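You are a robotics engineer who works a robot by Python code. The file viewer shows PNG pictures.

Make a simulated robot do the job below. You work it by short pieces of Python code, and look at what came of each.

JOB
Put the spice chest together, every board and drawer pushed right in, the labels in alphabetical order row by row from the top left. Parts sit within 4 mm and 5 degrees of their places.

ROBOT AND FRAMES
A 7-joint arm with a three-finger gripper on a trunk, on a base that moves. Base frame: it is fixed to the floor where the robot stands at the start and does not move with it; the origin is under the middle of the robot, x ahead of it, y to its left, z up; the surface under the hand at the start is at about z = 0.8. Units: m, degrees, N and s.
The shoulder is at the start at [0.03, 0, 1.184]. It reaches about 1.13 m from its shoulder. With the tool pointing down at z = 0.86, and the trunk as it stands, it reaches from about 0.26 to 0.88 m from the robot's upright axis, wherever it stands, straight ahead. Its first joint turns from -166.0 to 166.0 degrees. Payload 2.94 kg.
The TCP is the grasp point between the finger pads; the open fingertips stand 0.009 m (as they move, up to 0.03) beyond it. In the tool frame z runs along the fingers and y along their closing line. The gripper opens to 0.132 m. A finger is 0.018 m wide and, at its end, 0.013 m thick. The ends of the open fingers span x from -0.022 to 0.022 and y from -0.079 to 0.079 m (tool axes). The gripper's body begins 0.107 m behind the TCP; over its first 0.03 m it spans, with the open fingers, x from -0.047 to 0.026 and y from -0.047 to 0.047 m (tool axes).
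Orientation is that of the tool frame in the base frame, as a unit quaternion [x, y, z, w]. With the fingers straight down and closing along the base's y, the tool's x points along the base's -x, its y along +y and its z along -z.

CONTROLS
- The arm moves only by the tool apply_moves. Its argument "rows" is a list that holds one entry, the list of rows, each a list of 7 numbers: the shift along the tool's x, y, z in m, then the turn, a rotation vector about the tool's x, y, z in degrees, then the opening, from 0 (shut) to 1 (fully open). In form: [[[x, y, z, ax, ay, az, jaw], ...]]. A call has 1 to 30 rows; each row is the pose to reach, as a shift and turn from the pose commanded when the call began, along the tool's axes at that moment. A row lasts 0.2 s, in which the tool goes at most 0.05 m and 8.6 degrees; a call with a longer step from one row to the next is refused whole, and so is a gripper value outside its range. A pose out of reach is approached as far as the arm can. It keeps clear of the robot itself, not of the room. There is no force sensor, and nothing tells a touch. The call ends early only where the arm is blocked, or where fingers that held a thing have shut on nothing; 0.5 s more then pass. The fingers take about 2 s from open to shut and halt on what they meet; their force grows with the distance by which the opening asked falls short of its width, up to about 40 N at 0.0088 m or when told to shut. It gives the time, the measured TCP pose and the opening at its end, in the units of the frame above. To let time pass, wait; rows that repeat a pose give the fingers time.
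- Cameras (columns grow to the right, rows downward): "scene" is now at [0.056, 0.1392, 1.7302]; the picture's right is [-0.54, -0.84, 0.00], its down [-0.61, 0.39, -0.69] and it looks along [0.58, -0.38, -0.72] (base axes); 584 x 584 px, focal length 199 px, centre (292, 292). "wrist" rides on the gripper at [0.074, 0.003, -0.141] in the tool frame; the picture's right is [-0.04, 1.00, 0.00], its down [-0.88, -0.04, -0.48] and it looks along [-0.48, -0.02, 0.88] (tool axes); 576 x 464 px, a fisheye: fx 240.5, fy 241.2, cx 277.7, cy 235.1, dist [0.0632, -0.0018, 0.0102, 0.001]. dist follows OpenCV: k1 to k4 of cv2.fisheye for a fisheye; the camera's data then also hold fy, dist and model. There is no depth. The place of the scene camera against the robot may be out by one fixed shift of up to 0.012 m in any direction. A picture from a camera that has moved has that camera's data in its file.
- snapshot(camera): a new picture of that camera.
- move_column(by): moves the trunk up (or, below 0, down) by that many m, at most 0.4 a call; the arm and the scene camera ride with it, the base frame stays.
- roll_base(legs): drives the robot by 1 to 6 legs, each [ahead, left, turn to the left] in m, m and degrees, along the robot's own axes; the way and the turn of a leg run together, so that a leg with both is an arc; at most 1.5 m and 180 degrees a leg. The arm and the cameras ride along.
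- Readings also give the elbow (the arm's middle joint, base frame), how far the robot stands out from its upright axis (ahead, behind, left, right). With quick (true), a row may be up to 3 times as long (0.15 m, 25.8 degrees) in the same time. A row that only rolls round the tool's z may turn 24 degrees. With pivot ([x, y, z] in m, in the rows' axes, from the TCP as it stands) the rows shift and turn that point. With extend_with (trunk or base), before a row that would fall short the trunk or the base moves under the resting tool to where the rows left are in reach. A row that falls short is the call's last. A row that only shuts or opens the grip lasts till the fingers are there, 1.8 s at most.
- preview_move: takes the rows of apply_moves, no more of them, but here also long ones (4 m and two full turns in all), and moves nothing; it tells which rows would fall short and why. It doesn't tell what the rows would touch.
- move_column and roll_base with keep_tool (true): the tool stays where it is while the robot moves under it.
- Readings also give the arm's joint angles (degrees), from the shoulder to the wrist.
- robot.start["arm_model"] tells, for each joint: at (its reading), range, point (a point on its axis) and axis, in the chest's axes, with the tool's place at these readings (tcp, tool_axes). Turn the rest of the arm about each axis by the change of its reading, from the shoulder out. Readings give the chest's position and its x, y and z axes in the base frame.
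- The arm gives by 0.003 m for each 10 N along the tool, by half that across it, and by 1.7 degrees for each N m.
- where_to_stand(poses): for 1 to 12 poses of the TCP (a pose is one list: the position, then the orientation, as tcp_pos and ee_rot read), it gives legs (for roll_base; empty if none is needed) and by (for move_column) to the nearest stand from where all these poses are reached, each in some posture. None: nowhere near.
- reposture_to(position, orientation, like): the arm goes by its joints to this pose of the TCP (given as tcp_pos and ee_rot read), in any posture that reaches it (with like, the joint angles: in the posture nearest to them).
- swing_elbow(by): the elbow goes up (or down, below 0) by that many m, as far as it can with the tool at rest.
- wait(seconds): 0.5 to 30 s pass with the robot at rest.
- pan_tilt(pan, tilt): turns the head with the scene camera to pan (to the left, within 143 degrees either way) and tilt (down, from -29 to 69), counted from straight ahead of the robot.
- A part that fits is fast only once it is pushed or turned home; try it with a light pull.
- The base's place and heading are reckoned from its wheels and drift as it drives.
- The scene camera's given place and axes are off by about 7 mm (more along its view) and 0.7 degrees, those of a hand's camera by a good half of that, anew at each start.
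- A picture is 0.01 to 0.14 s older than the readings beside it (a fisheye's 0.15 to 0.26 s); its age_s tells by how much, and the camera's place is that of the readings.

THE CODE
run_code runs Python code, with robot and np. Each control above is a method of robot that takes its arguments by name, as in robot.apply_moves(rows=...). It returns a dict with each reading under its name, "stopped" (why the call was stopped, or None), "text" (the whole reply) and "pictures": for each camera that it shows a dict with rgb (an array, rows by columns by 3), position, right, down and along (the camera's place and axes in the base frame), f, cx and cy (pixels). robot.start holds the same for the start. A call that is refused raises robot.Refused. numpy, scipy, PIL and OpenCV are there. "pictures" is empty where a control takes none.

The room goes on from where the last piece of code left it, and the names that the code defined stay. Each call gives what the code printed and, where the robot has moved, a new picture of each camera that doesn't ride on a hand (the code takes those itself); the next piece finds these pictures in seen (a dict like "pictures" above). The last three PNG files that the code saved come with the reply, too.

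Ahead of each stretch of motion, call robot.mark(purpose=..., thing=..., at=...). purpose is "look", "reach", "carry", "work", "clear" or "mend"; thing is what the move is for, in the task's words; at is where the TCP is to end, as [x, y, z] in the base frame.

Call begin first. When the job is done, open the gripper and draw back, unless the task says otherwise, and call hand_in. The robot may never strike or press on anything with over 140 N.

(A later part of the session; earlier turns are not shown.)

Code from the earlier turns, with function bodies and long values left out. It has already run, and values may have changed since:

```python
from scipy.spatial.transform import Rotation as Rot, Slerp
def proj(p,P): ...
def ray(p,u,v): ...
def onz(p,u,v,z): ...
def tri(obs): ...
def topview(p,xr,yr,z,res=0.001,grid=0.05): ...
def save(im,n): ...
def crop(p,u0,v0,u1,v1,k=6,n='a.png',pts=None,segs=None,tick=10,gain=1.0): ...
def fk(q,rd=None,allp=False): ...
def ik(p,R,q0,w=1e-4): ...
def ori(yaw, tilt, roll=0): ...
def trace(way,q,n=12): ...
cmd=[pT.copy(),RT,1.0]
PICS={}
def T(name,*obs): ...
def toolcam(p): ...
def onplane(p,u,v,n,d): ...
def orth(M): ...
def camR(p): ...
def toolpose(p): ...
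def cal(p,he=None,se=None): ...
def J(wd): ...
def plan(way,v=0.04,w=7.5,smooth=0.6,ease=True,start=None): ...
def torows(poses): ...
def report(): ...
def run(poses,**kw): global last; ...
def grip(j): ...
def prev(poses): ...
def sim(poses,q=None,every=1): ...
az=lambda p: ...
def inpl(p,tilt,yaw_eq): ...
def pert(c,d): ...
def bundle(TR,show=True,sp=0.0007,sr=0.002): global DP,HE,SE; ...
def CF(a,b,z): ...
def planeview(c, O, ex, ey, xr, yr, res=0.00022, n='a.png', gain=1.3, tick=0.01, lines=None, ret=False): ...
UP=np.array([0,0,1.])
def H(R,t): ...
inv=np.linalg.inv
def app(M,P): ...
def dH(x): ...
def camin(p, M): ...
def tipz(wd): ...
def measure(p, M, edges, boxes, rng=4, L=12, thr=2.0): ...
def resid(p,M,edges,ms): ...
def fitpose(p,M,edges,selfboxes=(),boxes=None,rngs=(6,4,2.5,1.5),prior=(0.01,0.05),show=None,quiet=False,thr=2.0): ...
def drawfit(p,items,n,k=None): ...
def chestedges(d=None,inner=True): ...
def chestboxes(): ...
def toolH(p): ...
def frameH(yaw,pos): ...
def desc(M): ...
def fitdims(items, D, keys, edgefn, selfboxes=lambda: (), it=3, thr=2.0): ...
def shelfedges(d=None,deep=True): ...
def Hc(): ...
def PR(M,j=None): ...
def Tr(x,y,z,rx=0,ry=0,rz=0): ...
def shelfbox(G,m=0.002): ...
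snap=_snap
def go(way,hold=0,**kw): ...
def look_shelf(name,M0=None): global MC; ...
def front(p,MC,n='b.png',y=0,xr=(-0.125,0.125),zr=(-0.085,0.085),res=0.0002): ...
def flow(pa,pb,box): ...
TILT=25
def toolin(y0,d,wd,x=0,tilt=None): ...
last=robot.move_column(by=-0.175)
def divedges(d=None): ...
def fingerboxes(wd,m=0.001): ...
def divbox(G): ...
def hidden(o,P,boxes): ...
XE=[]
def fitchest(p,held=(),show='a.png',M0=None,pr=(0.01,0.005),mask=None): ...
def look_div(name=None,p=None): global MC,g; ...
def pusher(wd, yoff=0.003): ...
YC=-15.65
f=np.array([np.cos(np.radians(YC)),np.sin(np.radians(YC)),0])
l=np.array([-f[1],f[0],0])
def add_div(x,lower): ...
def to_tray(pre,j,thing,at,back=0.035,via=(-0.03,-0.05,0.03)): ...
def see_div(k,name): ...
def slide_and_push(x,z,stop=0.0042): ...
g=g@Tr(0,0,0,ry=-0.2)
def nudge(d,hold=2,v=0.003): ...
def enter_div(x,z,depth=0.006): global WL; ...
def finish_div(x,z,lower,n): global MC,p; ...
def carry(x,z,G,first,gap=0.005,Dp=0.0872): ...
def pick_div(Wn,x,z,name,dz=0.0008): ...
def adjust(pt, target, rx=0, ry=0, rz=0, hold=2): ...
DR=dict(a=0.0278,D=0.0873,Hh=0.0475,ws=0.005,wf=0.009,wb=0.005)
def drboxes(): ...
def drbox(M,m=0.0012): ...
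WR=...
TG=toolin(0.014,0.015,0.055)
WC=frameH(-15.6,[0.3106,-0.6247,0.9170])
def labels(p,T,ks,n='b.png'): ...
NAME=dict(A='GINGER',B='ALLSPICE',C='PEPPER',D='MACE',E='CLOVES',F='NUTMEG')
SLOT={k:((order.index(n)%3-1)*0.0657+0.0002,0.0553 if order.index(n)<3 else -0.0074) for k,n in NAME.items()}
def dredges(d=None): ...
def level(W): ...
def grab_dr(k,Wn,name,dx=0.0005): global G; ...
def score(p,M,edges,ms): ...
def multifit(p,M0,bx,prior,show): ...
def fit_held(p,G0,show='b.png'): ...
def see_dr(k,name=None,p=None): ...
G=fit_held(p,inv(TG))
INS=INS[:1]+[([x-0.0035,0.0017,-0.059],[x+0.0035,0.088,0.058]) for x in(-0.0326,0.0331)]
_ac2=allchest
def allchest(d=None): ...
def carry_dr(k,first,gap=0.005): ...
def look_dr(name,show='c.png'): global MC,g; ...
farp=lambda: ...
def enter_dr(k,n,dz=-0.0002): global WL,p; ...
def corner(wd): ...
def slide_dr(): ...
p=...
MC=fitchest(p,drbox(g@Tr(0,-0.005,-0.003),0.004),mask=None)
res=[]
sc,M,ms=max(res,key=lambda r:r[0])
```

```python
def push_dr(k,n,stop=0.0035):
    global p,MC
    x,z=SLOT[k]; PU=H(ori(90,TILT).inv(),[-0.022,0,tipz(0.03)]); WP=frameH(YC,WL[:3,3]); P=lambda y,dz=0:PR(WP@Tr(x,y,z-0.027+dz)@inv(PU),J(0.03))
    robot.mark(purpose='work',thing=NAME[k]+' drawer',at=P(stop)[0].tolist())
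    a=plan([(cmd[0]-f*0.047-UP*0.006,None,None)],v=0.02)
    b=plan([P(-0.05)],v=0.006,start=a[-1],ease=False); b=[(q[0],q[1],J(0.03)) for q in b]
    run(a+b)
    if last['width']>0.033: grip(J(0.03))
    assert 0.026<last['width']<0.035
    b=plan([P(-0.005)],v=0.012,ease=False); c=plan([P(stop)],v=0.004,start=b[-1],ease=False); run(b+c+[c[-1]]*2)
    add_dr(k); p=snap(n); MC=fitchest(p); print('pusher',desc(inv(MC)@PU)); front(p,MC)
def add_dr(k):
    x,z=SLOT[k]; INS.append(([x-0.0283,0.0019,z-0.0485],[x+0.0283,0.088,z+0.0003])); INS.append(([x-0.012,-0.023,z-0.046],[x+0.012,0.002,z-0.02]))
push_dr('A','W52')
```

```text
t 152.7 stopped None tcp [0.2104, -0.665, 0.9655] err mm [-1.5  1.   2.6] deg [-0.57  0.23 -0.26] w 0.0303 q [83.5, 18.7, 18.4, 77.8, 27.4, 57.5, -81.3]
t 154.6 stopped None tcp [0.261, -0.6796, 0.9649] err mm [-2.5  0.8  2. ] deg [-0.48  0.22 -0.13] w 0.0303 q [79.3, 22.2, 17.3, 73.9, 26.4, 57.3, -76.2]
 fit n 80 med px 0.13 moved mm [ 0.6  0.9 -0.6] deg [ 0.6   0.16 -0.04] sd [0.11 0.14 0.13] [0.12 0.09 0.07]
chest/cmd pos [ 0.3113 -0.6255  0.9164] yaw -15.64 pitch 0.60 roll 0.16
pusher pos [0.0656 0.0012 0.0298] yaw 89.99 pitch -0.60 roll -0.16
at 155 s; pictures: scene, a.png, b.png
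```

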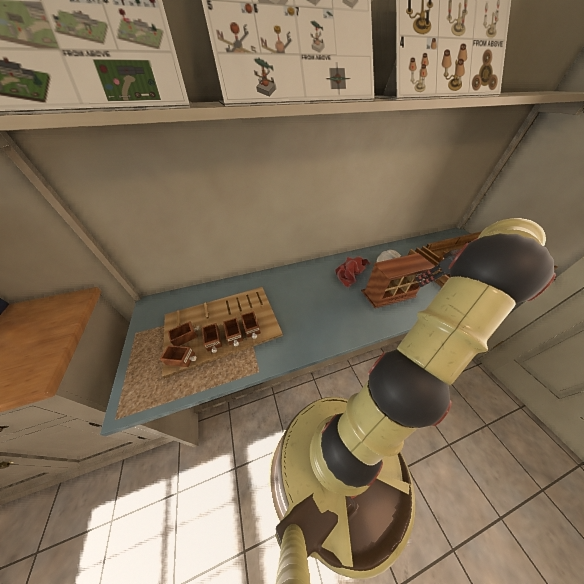

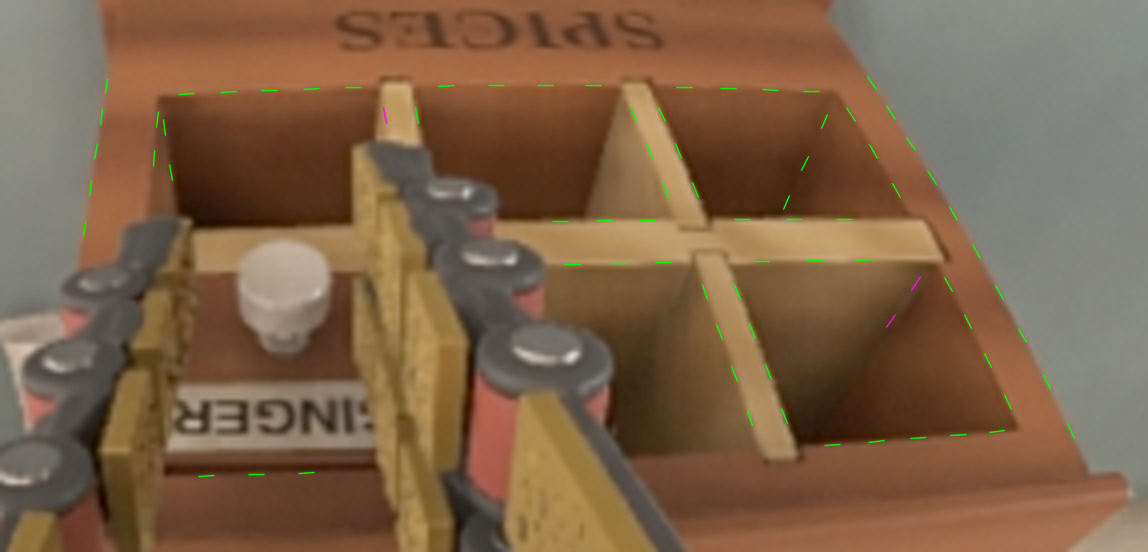

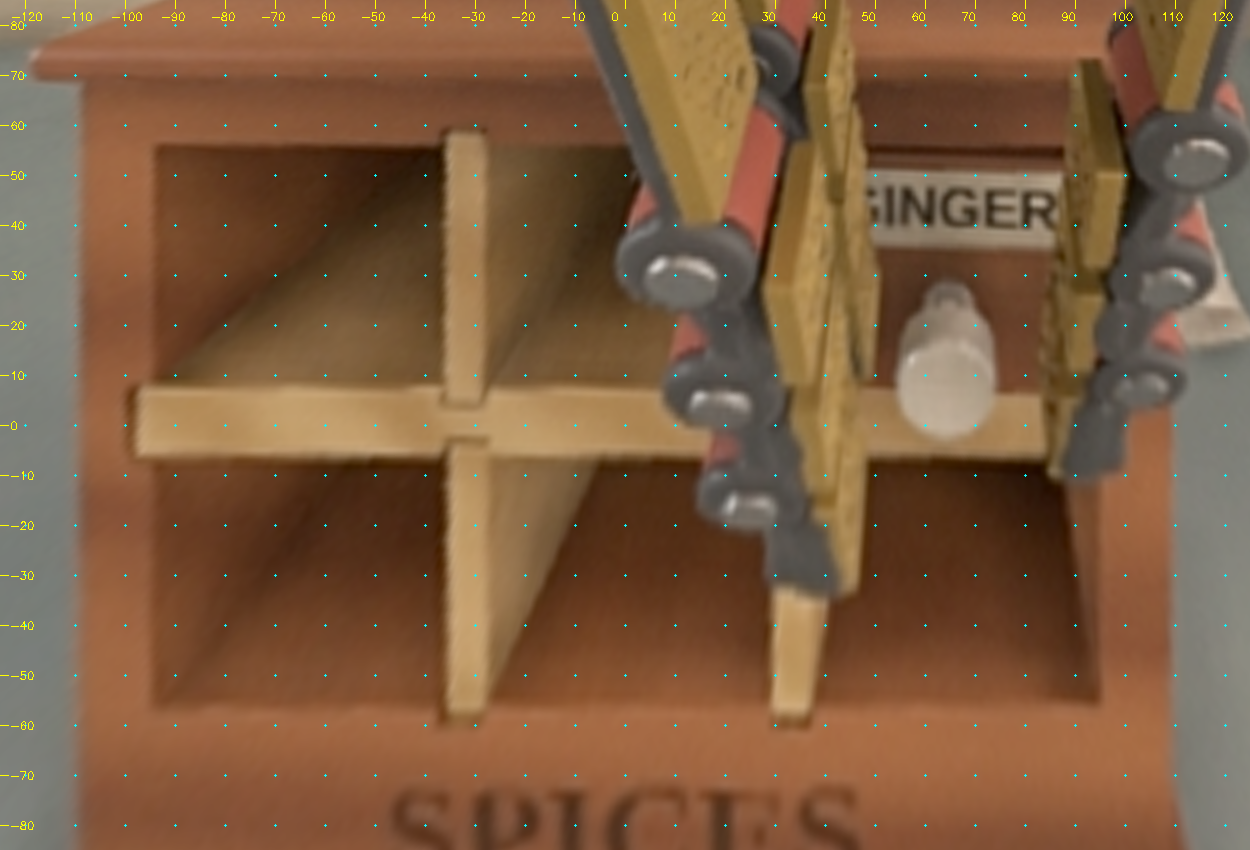

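```python
PU=H(ori(90,TILT).inv(),[-0.022,0,tipz(0.03)])
nudge([0,0.002,0]); p=snap('W53'); MC=fitchest(p); print('pusher',desc(inv(MC)@PU)); front(p,MC,xr=(0.0,0.12),zr=(-0.02,0.075),res=0.0001)
print(flow(PICS['W52'],p,(335,140,440,200)))
```

```text
t 155.3 stopped None tcp [0.2615, -0.6796, 0.9645] err mm [-3.9  1.3  1.6] deg [-0.46  0.36 -0.12] w 0.0303 q [79.1, 22.3, 17.3, 73.8, 26.2, 57.3, -76.1]
 fit n 79 med px 0.16 moved mm [ 0.7  2.2 -0.6] deg [ 0.62  0.11 -0.04] sd [0.12 0.14 0.14] [0.12 0.08 0.07]
chest/cmd pos [ 0.3125 -0.6259  0.9164] yaw -15.64 pitch 0.62 roll 0.11
pusher pos [0.0656 0.0019 0.0297] yaw 89.99 pitch -0.62 roll -0.11
[ 0.1499 -0.4396]
at 155 s; pictures: scene, a.png, b.png
```

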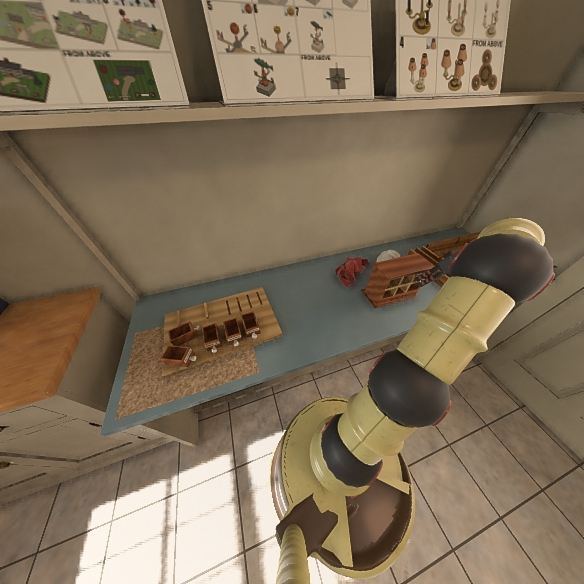

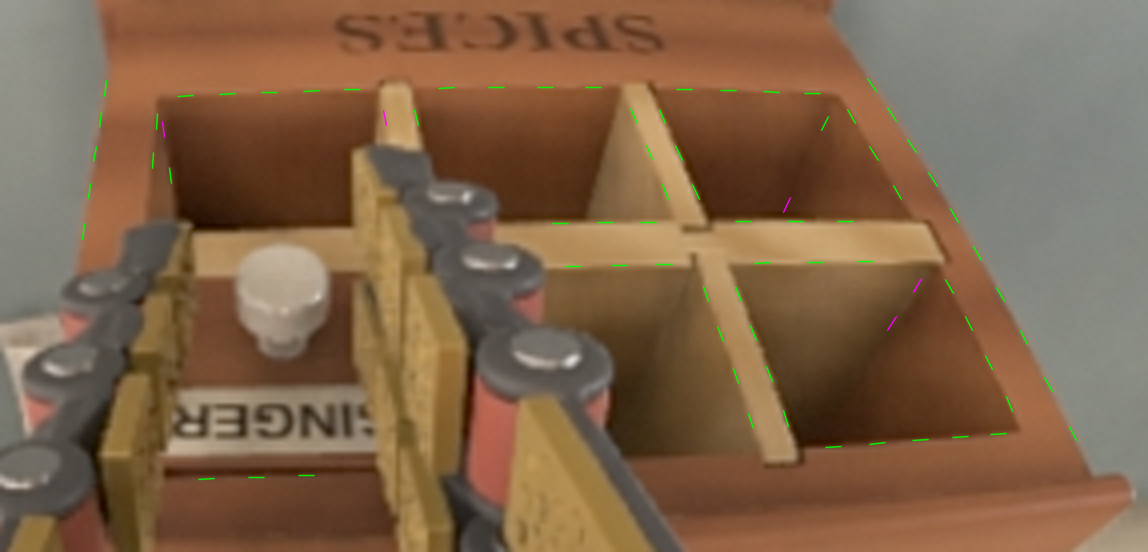

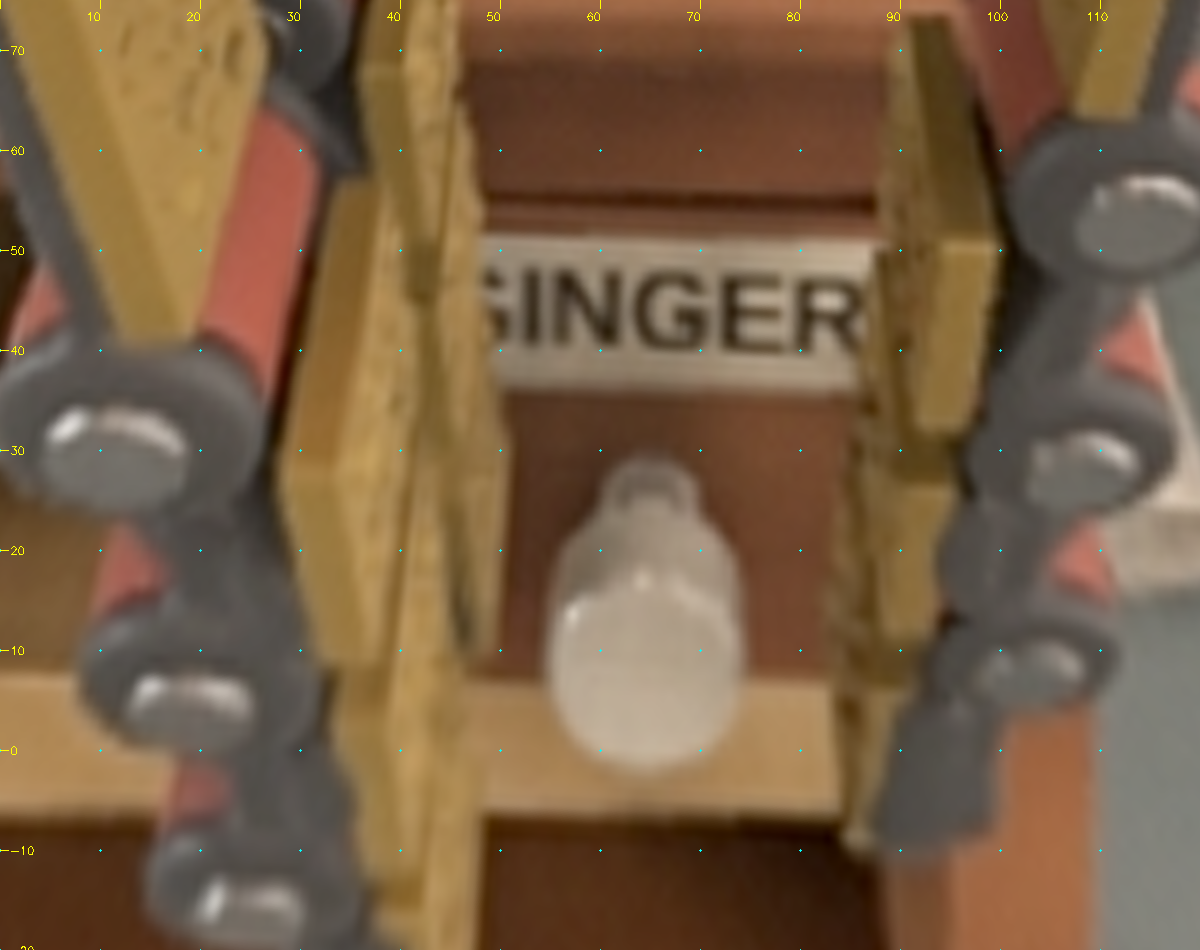

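```python
push_dr.__defaults__=(0.0052,)
for k in SLOT: SLOT[k]=(SLOT[k][0],0.0549 if SLOT[k][1]>0 else -0.0078)
WC=frameH(-15.6,[0.3100,-0.6256,0.9170])
def reach_dr(k,name,via=(-0.03,-0.07,0.015),up=0.05):
    to_tray(WR[k]@Tr(0.002,-0.001,0)@TG@Tr(0,0,-up),J(0.064),NAME[k]+' drawer',(WR[k]@TG)[:3,3],back=0.05,via=via)
    W=see_dr(k,name); crop(PICS[name],0,0,576,464,2,'b.png',tick=50); return W
Wn=reach_dr('B','W54')
```

```text
t 160.3 stopped None tcp [0.4895, 0.0295, 0.922] err mm [ 1.3 -0.3 -1.5] deg [-0.21 -0.04  0.01] w 0.0637 q [-8.3, -17.5, 27.8, 121.4, -18.7, 25.8, 34.4]
 drawer fit [280, 280, 195, 280, 195, 166, 176] n 49 med 0.18 pos [ 0.0008 -0.0018  0.0003] yaw 89.93 pitch 0.43 roll -0.09
B pos [0.5066 0.0275 0.8673] yaw -10.82 pitch 0.43 roll -0.09
at 160 s; pictures: scene, a.png, b.png
```

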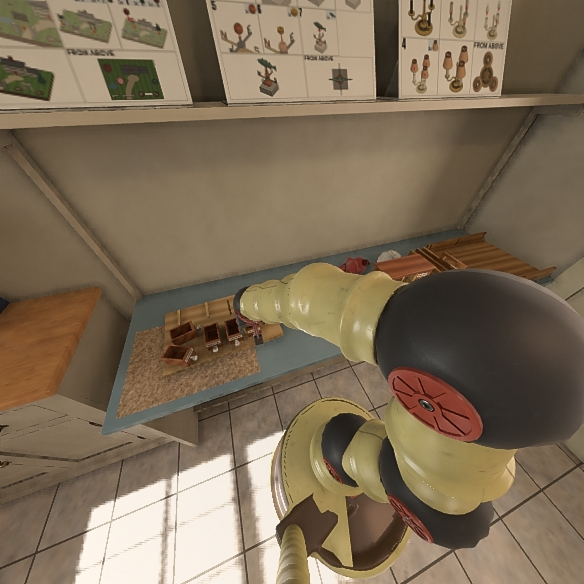

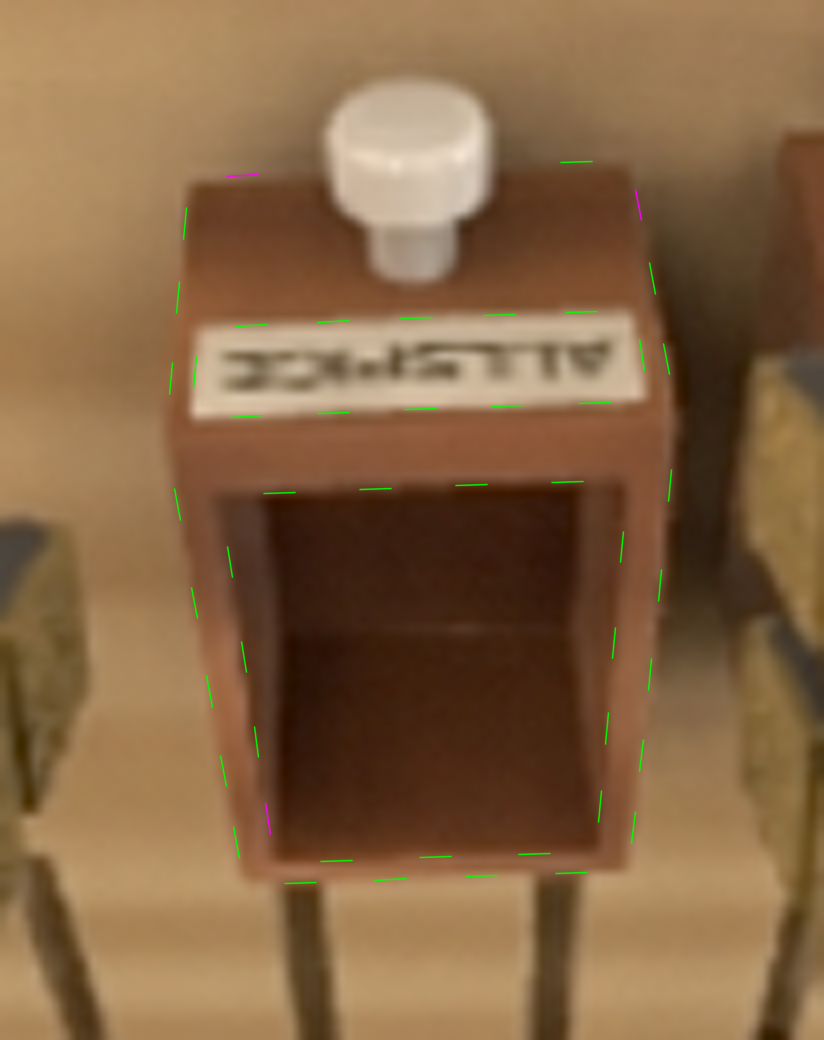

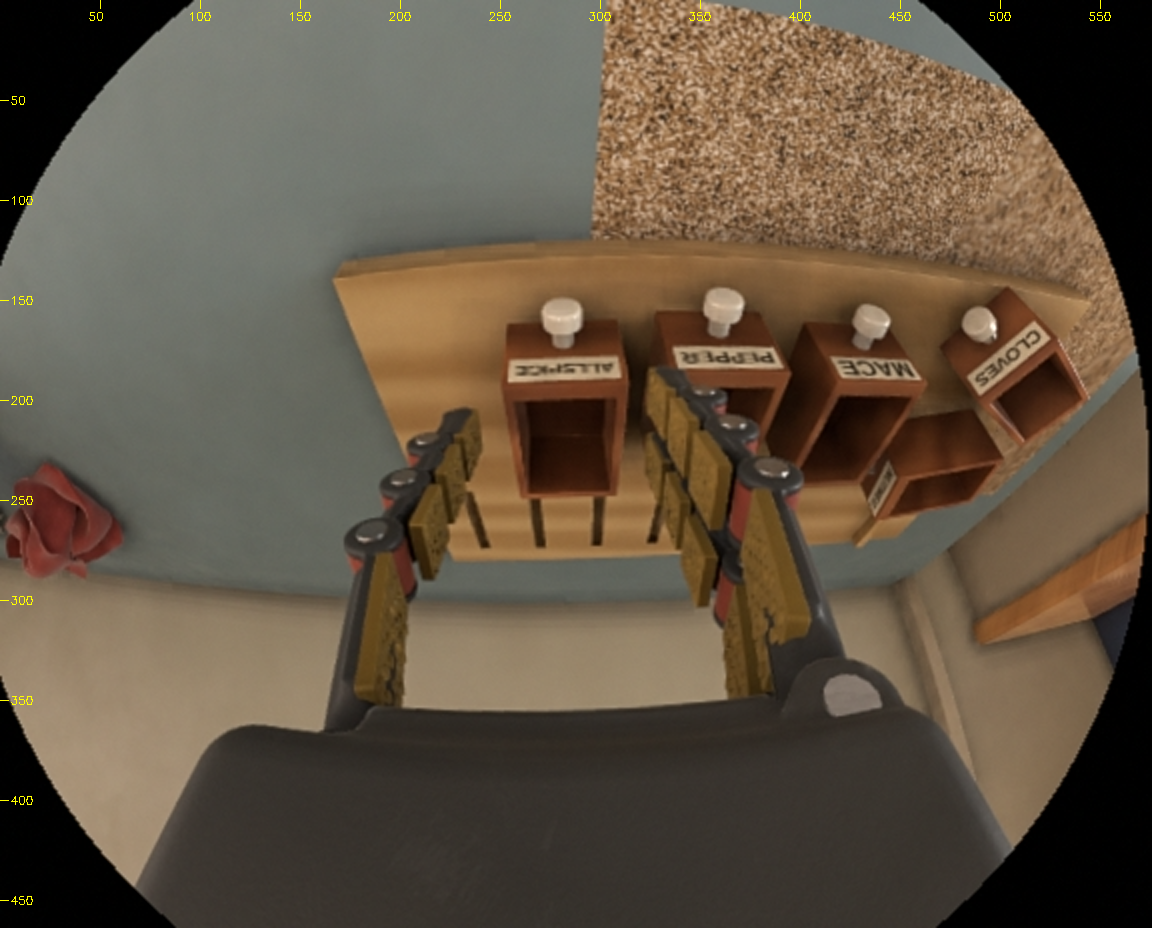

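```python
def pick_dr(k,Wn,n,first,dx=0.0015,dz=0):
    global p
    p=grab_dr(k,Wn@Tr(0,-0.0025,dz),n+'g',dx=dx); d=inv(inv(TG))@G
    assert 0.053<last['width']<0.059 and np.linalg.norm(d[:3,3])<0.007 and np.degrees(Rot.from_matrix(d[:3,:3]).magnitude())<3
    carry_dr(k,first()); p=look_dr(n)
std=lambda:[(cmd[0]+UP*0.025+[0,-0.004,0],None,None),(cmd[0]+[-0.012,-0.07,0.055],None,None)]
pick_dr('B',Wn,'W55',std)
```

```text
t 161.7 stopped None tcp [0.505, 0.0255, 0.8786] err mm [-0.7 -0.7  0.2] deg [-0.21 -0.04  0.08] w 0.0637 q [-7.1, -13.8, 32.0, 119.4, -22.9, 19.8, 38.0]
t 162.8 stopped None tcp [0.5061, 0.0255, 0.8783] err mm [ 0.4 -0.7 -0.1] deg [-0.18 -0.04 -0.03] w 0.0564 q [-7.3, -13.8, 32.1, 119.4, -23.1, 19.9, 38.3]
 drawer fit [274, 121, 274, 121, 274, 130, 142] n 53 med 0.13 pos [ 0.0002  0.0033 -0.002 ] yaw 90.26 pitch 0.62 roll 0.00
t 168.5 stopped None tcp [0.2352, -0.5365, 0.9857] err mm [-2.1  0.5  1.7] deg [-0.2   0.15 -0.09] w 0.0564 q [79.3, 1.8, 20.7, 97.0, 28.6, 52.1, -79.5]
 drawer fit [267, 261, 268, 261, 174, 133, 176] n 49 med 0.22 pos [ 0.0002 -0.0018  0.0013] yaw 90.24 pitch 1.52 roll 0.02
 fit n 27 med px 0.18 moved mm [-2.5  0.1 -1.1] deg [1.06 0.02 0.01] sd [0.4  0.66 0.6 ] [0.26 0.11 0.11]
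chest/cmd pos [ 0.3108 -0.6232  0.9159] yaw -15.59 pitch 1.06 roll 0.02
far top pos [-0.0632 -0.0059  0.0598] yaw 90.23 pitch 1.16 roll 0.01
at 169 s; pictures: scene, c.png, a.png, b.png
```

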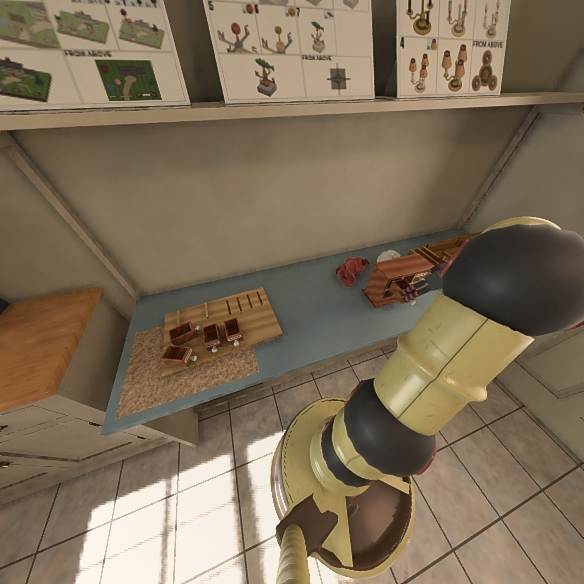

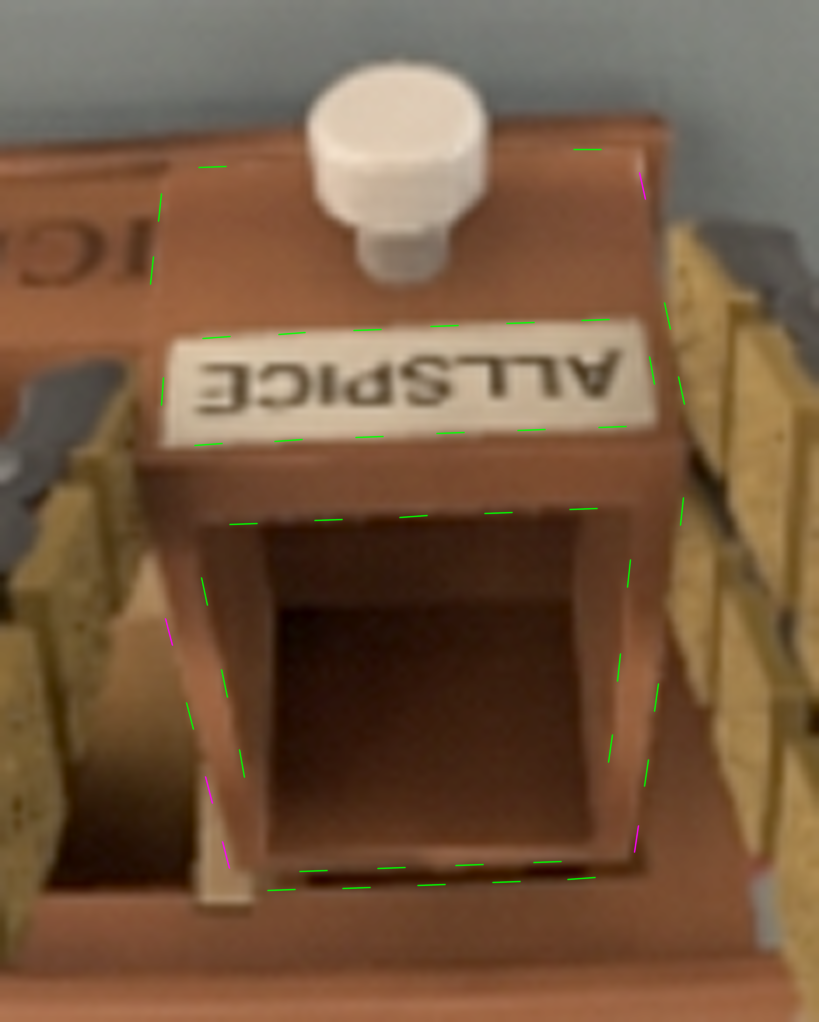

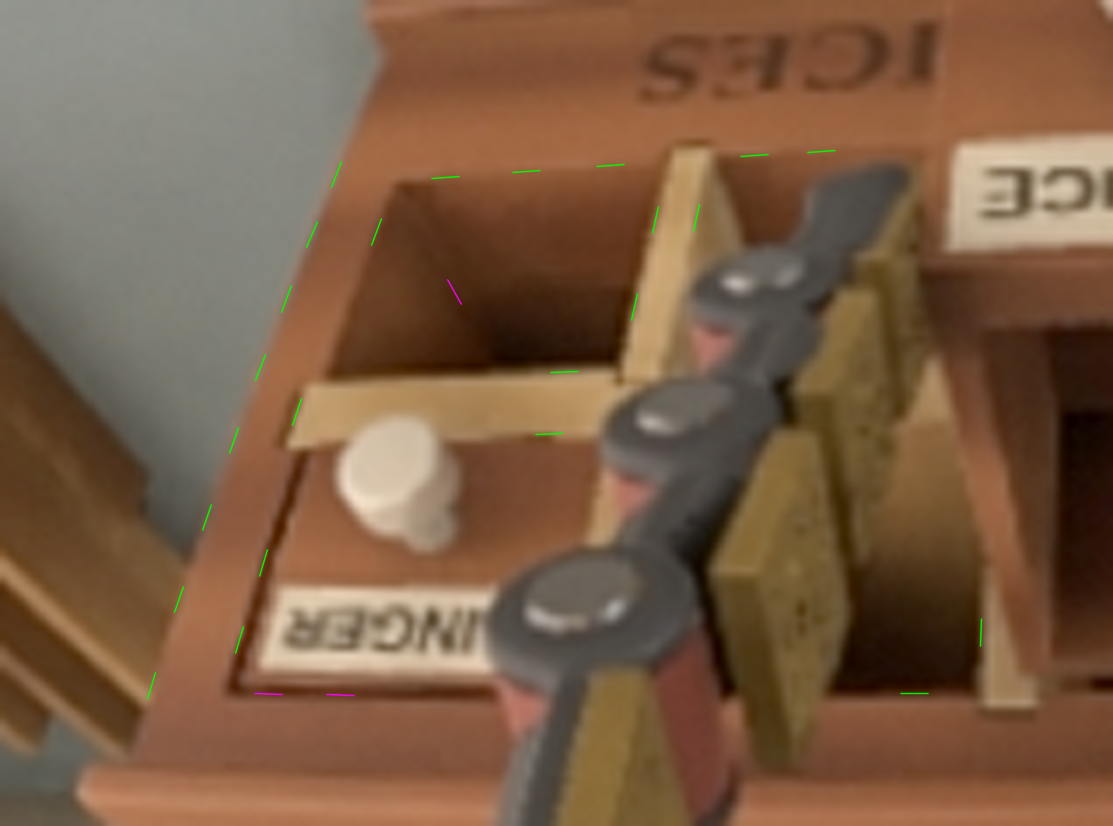

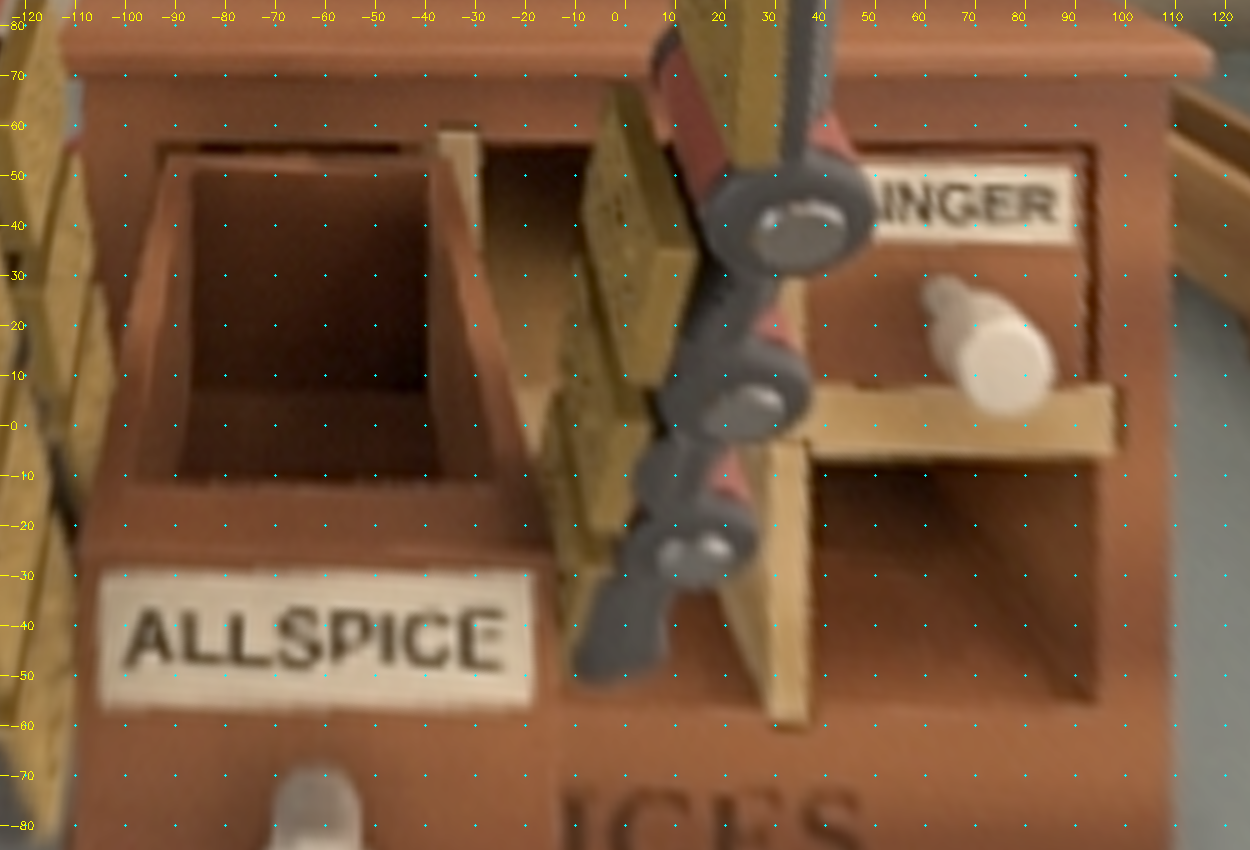

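```python
measure.__defaults__=(4,8,2.0)
def look_dr(name,show=None,p=None):
    global MC,g
    p=p or snap(name); fl=flow(PG,p,(250,188,314,216)); print(' slip px',fl); assert np.abs(fl).max()<0.6
    g=G; MC=fitchest(p,drbox(g,0.0008)); print('far top',desc(inv(MC)@g@Tr(0,DR['D'],0))); front(p,MC); return p
def pick_dr(k,Wn,n,first,dx=0.0015,dz=0):
    global p,PG
    PG=grab_dr(k,Wn@Tr(0,-0.0015,dz),n+'g',dx=dx); d=TG@G
    assert 0.053<last['width']<0.059 and np.linalg.norm(d[:3,3])<0.007 and np.degrees(Rot.from_matrix(d[:3,:3]).magnitude())<3
    carry_dr(k,first()); p=look_dr(n)
PG=PICS['W55g']; p=look_dr('W55',p=PICS['W55'])
```

```text
slip px [-0.0461 -0.1073]
 fit n 52 med px 0.13 moved mm [-2.6 -0.2 -0.5] deg [0.8  0.04 0.07] sd [0.19 0.39 0.26] [0.16 0.07 0.12]
chest/cmd pos [ 0.3105 -0.6231  0.9165] yaw -15.53 pitch 0.80 roll 0.04
far top pos [-0.063  -0.004   0.0554] yaw 89.93 pitch -0.10 roll -0.04
at 169 s; pictures: a.png, b.png
```

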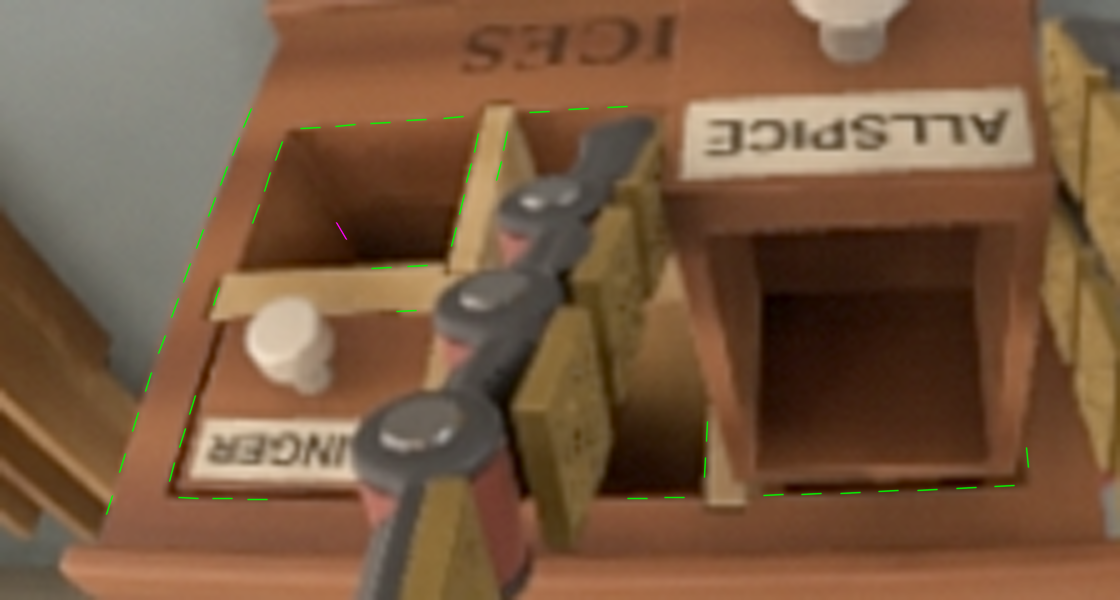

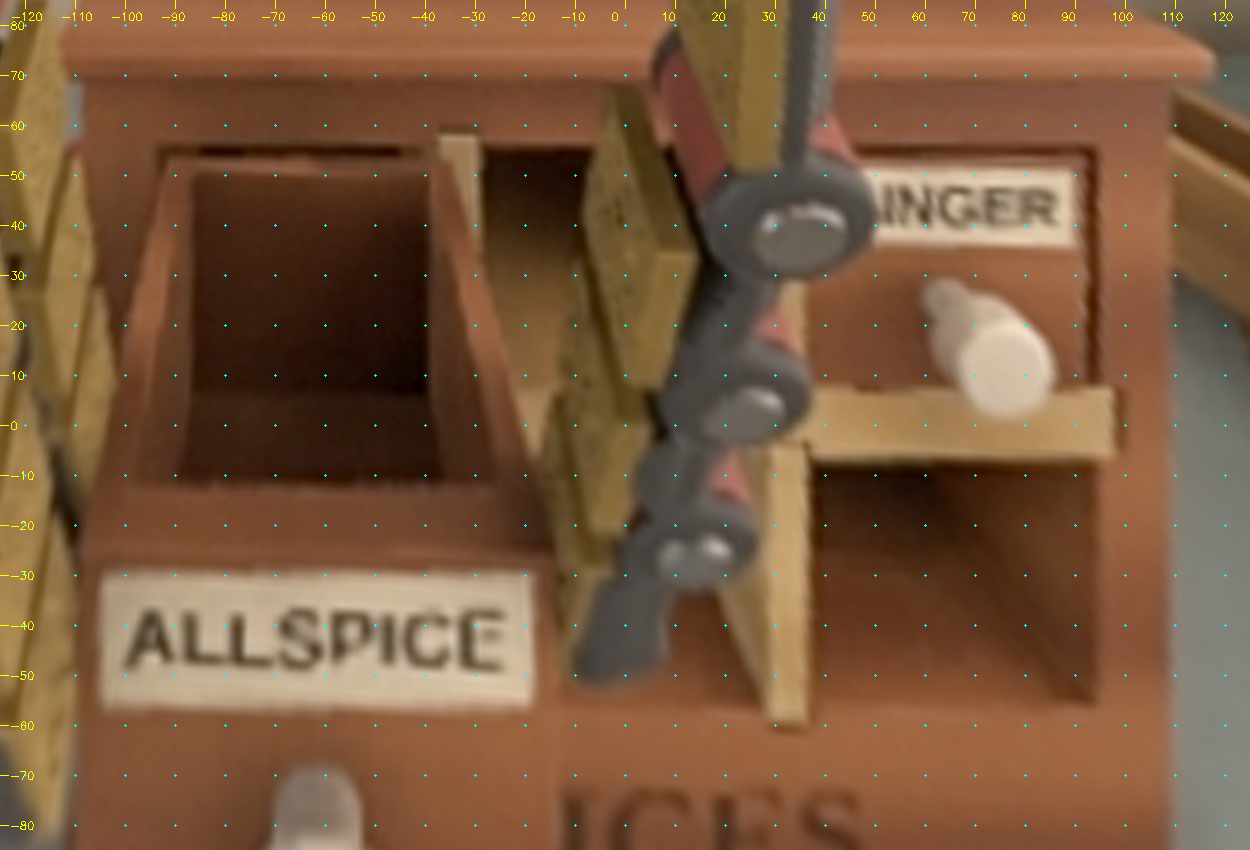

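```python
def enter_dr(k,n,bias=0.0007):
    global p,WL
    x,z=SLOT[k]
    robot.mark(purpose='work',thing=NAME[k]+' drawer',at=(cmd[0]+f*0.052).tolist())
    WL=Hc()@MC; a=farp(); W=lambda y,dz:(cmd[0]-l*(x+bias-a[0])+f*(y-a[1])+UP*(z+dz-a[2]),None,None)
    run([(W(y,dz)[0],cmd[1],cmd[2]) for y,dz in((-0.0025,0.0003),(-0.0005,0.0001),(0.002,-0.0003),(0.0055,-0.0003),(0.0055,-0.0003),(0.0055,-0.0003))])
    p=look_dr(n); ok=farp()[1]>0.0032
    if ok: WL=Hc()@MC
    return ok
def finish_dr(k,n,bias=0.0007):
    if enter_dr(k,n+'a',bias): slide_dr(); push_dr(k,n+'b',stop=0.0042)
    else: print('NOT IN')
finish_dr('B','W56')
```

```text
t 169.9 stopped None tcp [0.2458, -0.5376, 0.9853] err mm [-1.1  0.2  2.1] deg [-0.2   0.15 -0.09] w 0.0564 q [78.2, 2.1, 20.7, 96.7, 28.4, 51.6, -78.5]
 slip px [-0.04   -0.1321]
 fit n 59 med px 0.16 moved mm [-1.3  0.3 -0.3] deg [ 0.66  0.14 -0.01] sd [0.22 0.41 0.29] [0.16 0.09 0.1 ]
chest/cmd pos [ 0.3106 -0.6244  0.9167] yaw -15.61 pitch 0.66 roll 0.14
far top pos [-0.0661  0.0048  0.0542] yaw 90.01 pitch 0.04 roll -0.14
slide 0.0483192456304029 to depth 0.05313245907167607
t 171.4 stopped None tcp [0.2924, -0.5501, 0.9839] err mm [-1.   0.8  0.7] deg [-0.2   0.15 -0.09] w 0.0564 q [73.6, 5.4, 20.1, 93.1, 27.5, 50.5, -73.4]
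t 172.2 stopped None tcp [0.2929, -0.5516, 0.984] err mm [-0.5 -0.7  0.8] deg [-0.08  0.25 -0.07] w 0.0664 q [73.6, 5.6, 20.0, 92.9, 27.4, 50.7, -73.3]
t 174.1 stopped None tcp [0.2474, -0.5379, 0.9636] err mm [-1.8  1.3  2.1] deg [-0.13 -0.05 -0.27] w 0.0304 q [78.0, 2.7, 22.3, 97.0, 29.5, 49.3, -79.9]
t 175.9 stopped None tcp [0.2966, -0.5531, 0.9623] err mm [-4.8  0.7  0.8] deg [ 0.01  0.15 -0.25] w 0.0302 q [73.0, 6.5, 21.5, 92.9, 28.1, 48.4, -74.1]
 fit n 109 med px 0.2 moved mm [-1.9  3.6 -0.2] deg [ 0.6  -0.13  0.12] sd [0.14 0.18 0.15] [0.1  0.07 0.08]
chest/cmd pos [ 0.3139 -0.6247  0.9168] yaw -15.48 pitch 0.60 roll -0.13
pusher pos [-0.0648  0.0014  0.0279] yaw 89.83 pitch -0.60 roll 0.13
at 176 s; pictures: scene, a.png, b.png
```

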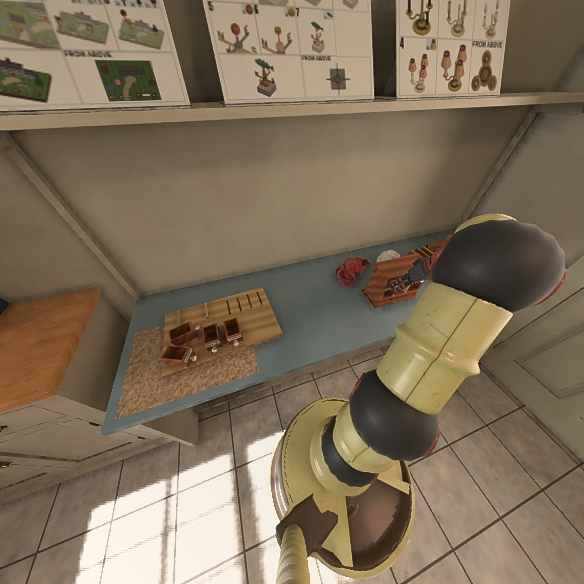

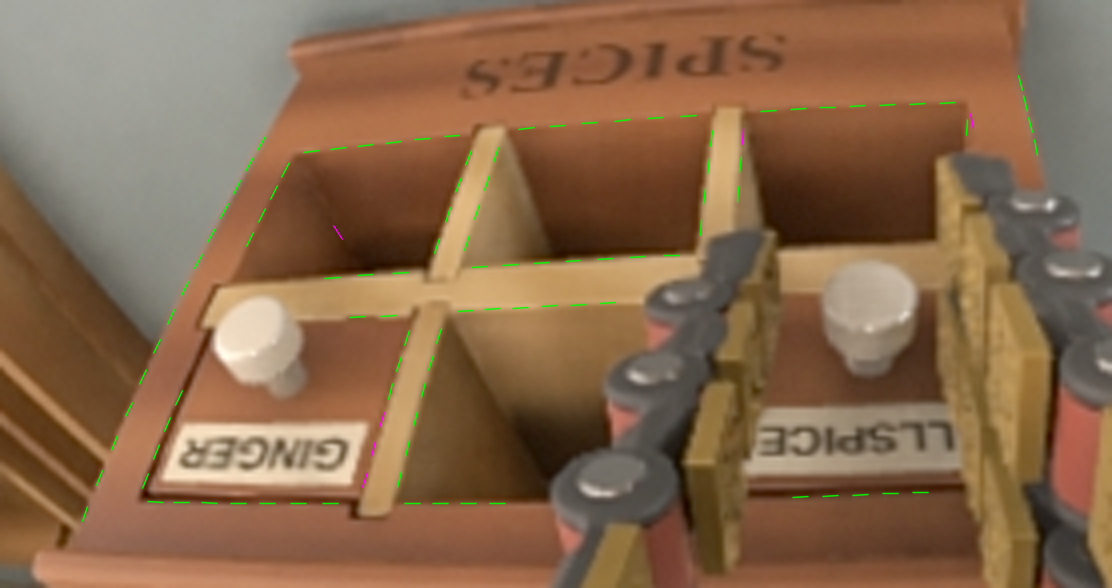

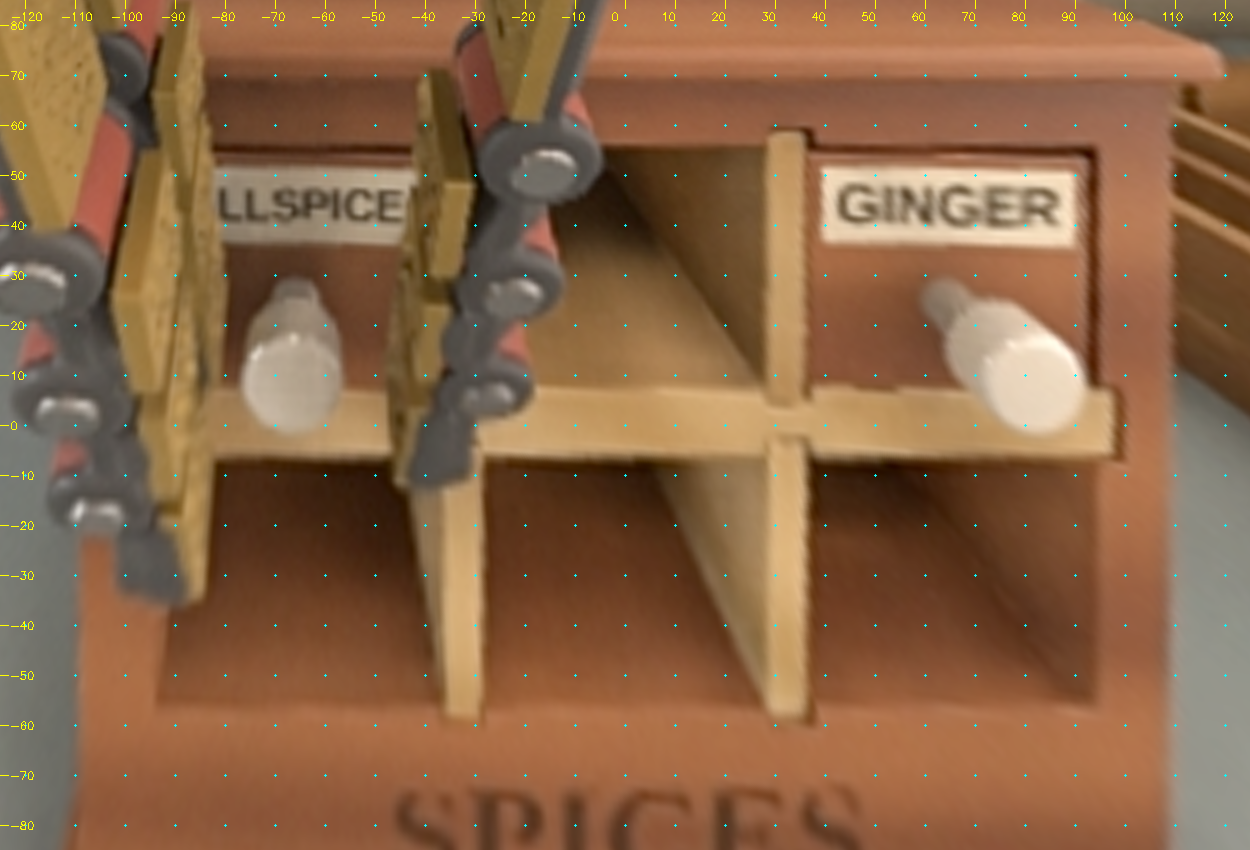

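```python
WC=frameH(-15.6,[0.3102,-0.6246,0.9167])
Wn=reach_dr('C','W57')
```

```text
t 180.9 stopped None tcp [0.4986, 0.102, 0.9224] err mm [ 1.4 -0.6 -1.1] deg [-0.36  0.2  -0.27] w 0.0638 q [-19.2, -14.4, 28.2, 117.4, -26.2, 29.5, 50.7]
 drawer fit [311, 386, 202, 386, 172, 298, 199] n 68 med 0.16 pos [-0.0022 -0.0051  0.0014] yaw 89.79 pitch 0.13 roll 0.12
C pos [0.5129 0.1039 0.8684] yaw -10.96 pitch 0.13 roll 0.12
at 181 s; pictures: scene, a.png, b.png
```

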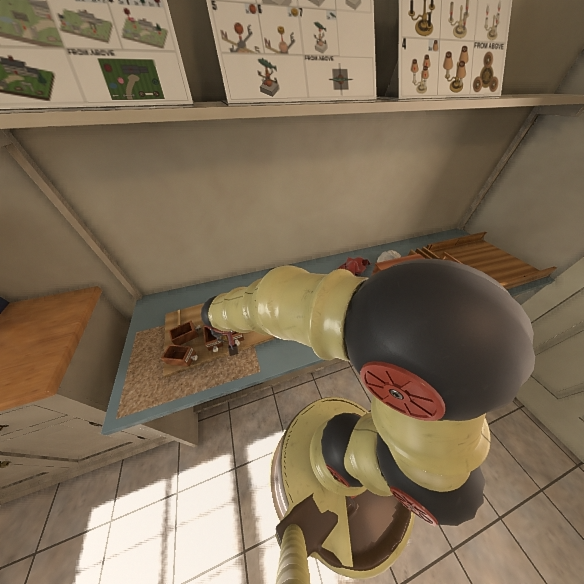

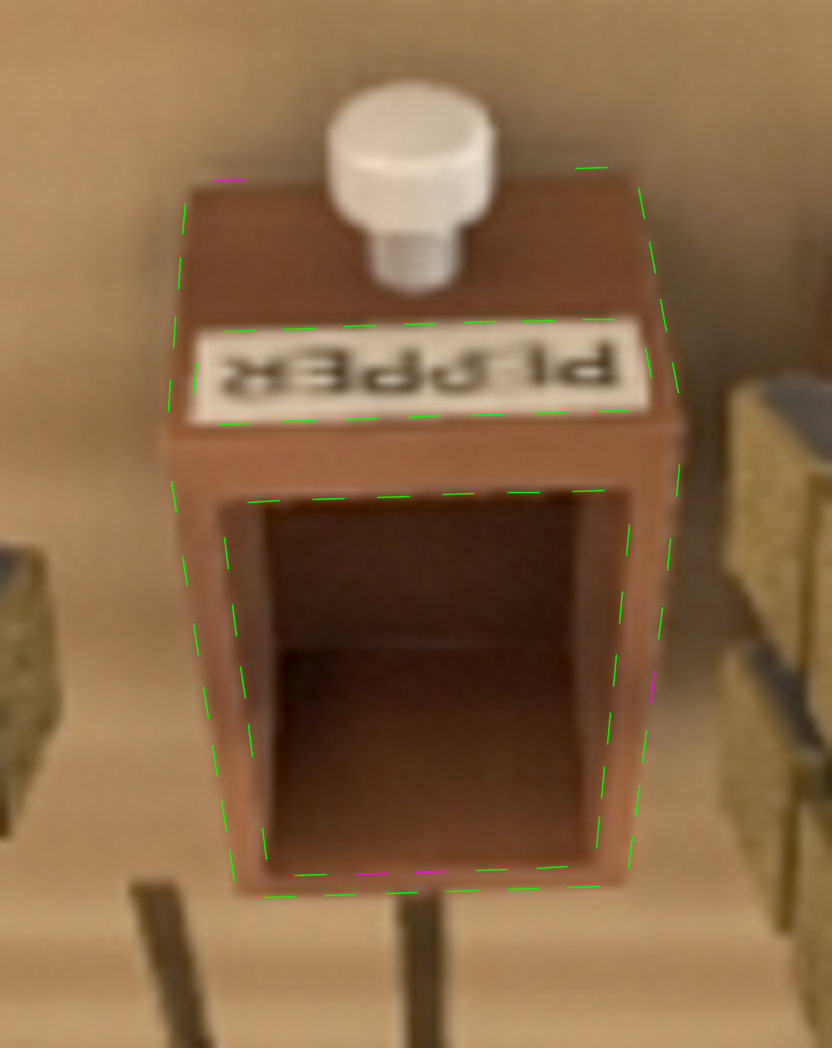

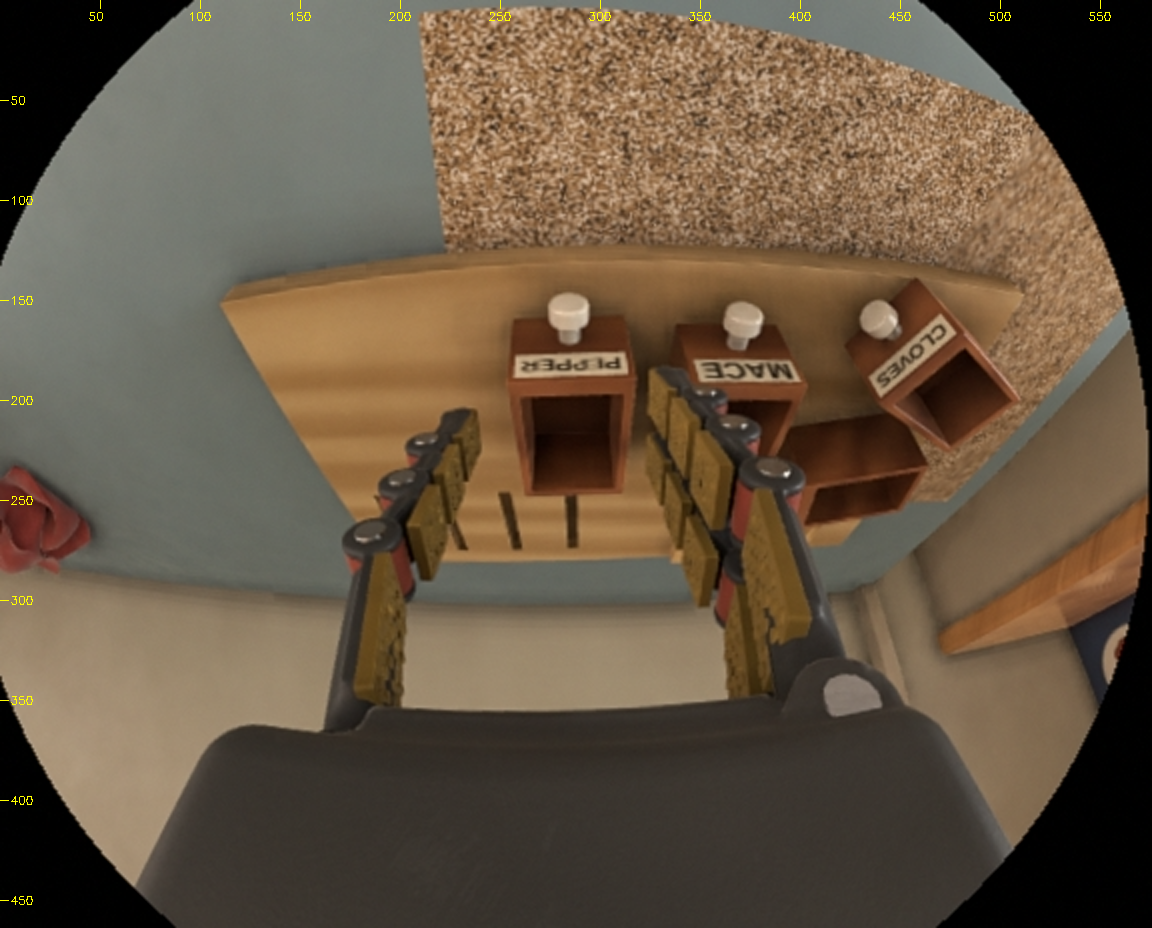

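```python
pick_dr('C',Wn,'W58',std,dx=0,dz=-0.0015)
```

```text
t 182.1 stopped None tcp [0.5134, 0.1034, 0.8787] err mm [ 0.2 -0.5  0.6] deg [-0.51  0.1   0.03] w 0.0643 q [-18.7, -11.2, 32.7, 115.4, -31.4, 24.3, 56.2]
t 183.3 stopped None tcp [0.5123, 0.1026, 0.8766] err mm [-0.9 -1.3 -1.5] deg [-0.5   0.21  0.03] w 0.0563 q [-18.6, -11.1, 32.7, 115.4, -31.4, 24.2, 56.1]
 drawer fit [271, 204, 409, 213, 409, 173, 405] n 77 med 0.14 pos [ 0.0003  0.0045 -0.0012] yaw 90.29 pitch 0.59 roll 0.30
t 189.6 stopped None tcp [0.2017, -0.6629, 0.9222] err mm [ 0.6 -0.7  2.1] deg [-0.13  0.13 -0.1 ] w 0.0563 q [84.4, 17.3, 24.8, 77.4, 29.1, 53.8, -84.6]
 slip px [-0.0169 -0.021 ]
 fit n 91 med px 0.17 moved mm [ 0.7 -2.9 -0.9] deg [ 0.71  0.04 -0.14] sd [0.07 0.18 0.11] [0.19 0.06 0.11]
chest/cmd pos [ 0.3072 -0.6245  0.9158] yaw -15.74 pitch 0.71 roll 0.04
far top pos [ 0.0652 -0.002  -0.0068] yaw 90.14 pitch -0.01 roll -0.03
at 190 s; pictures: scene, a.png, b.png
```

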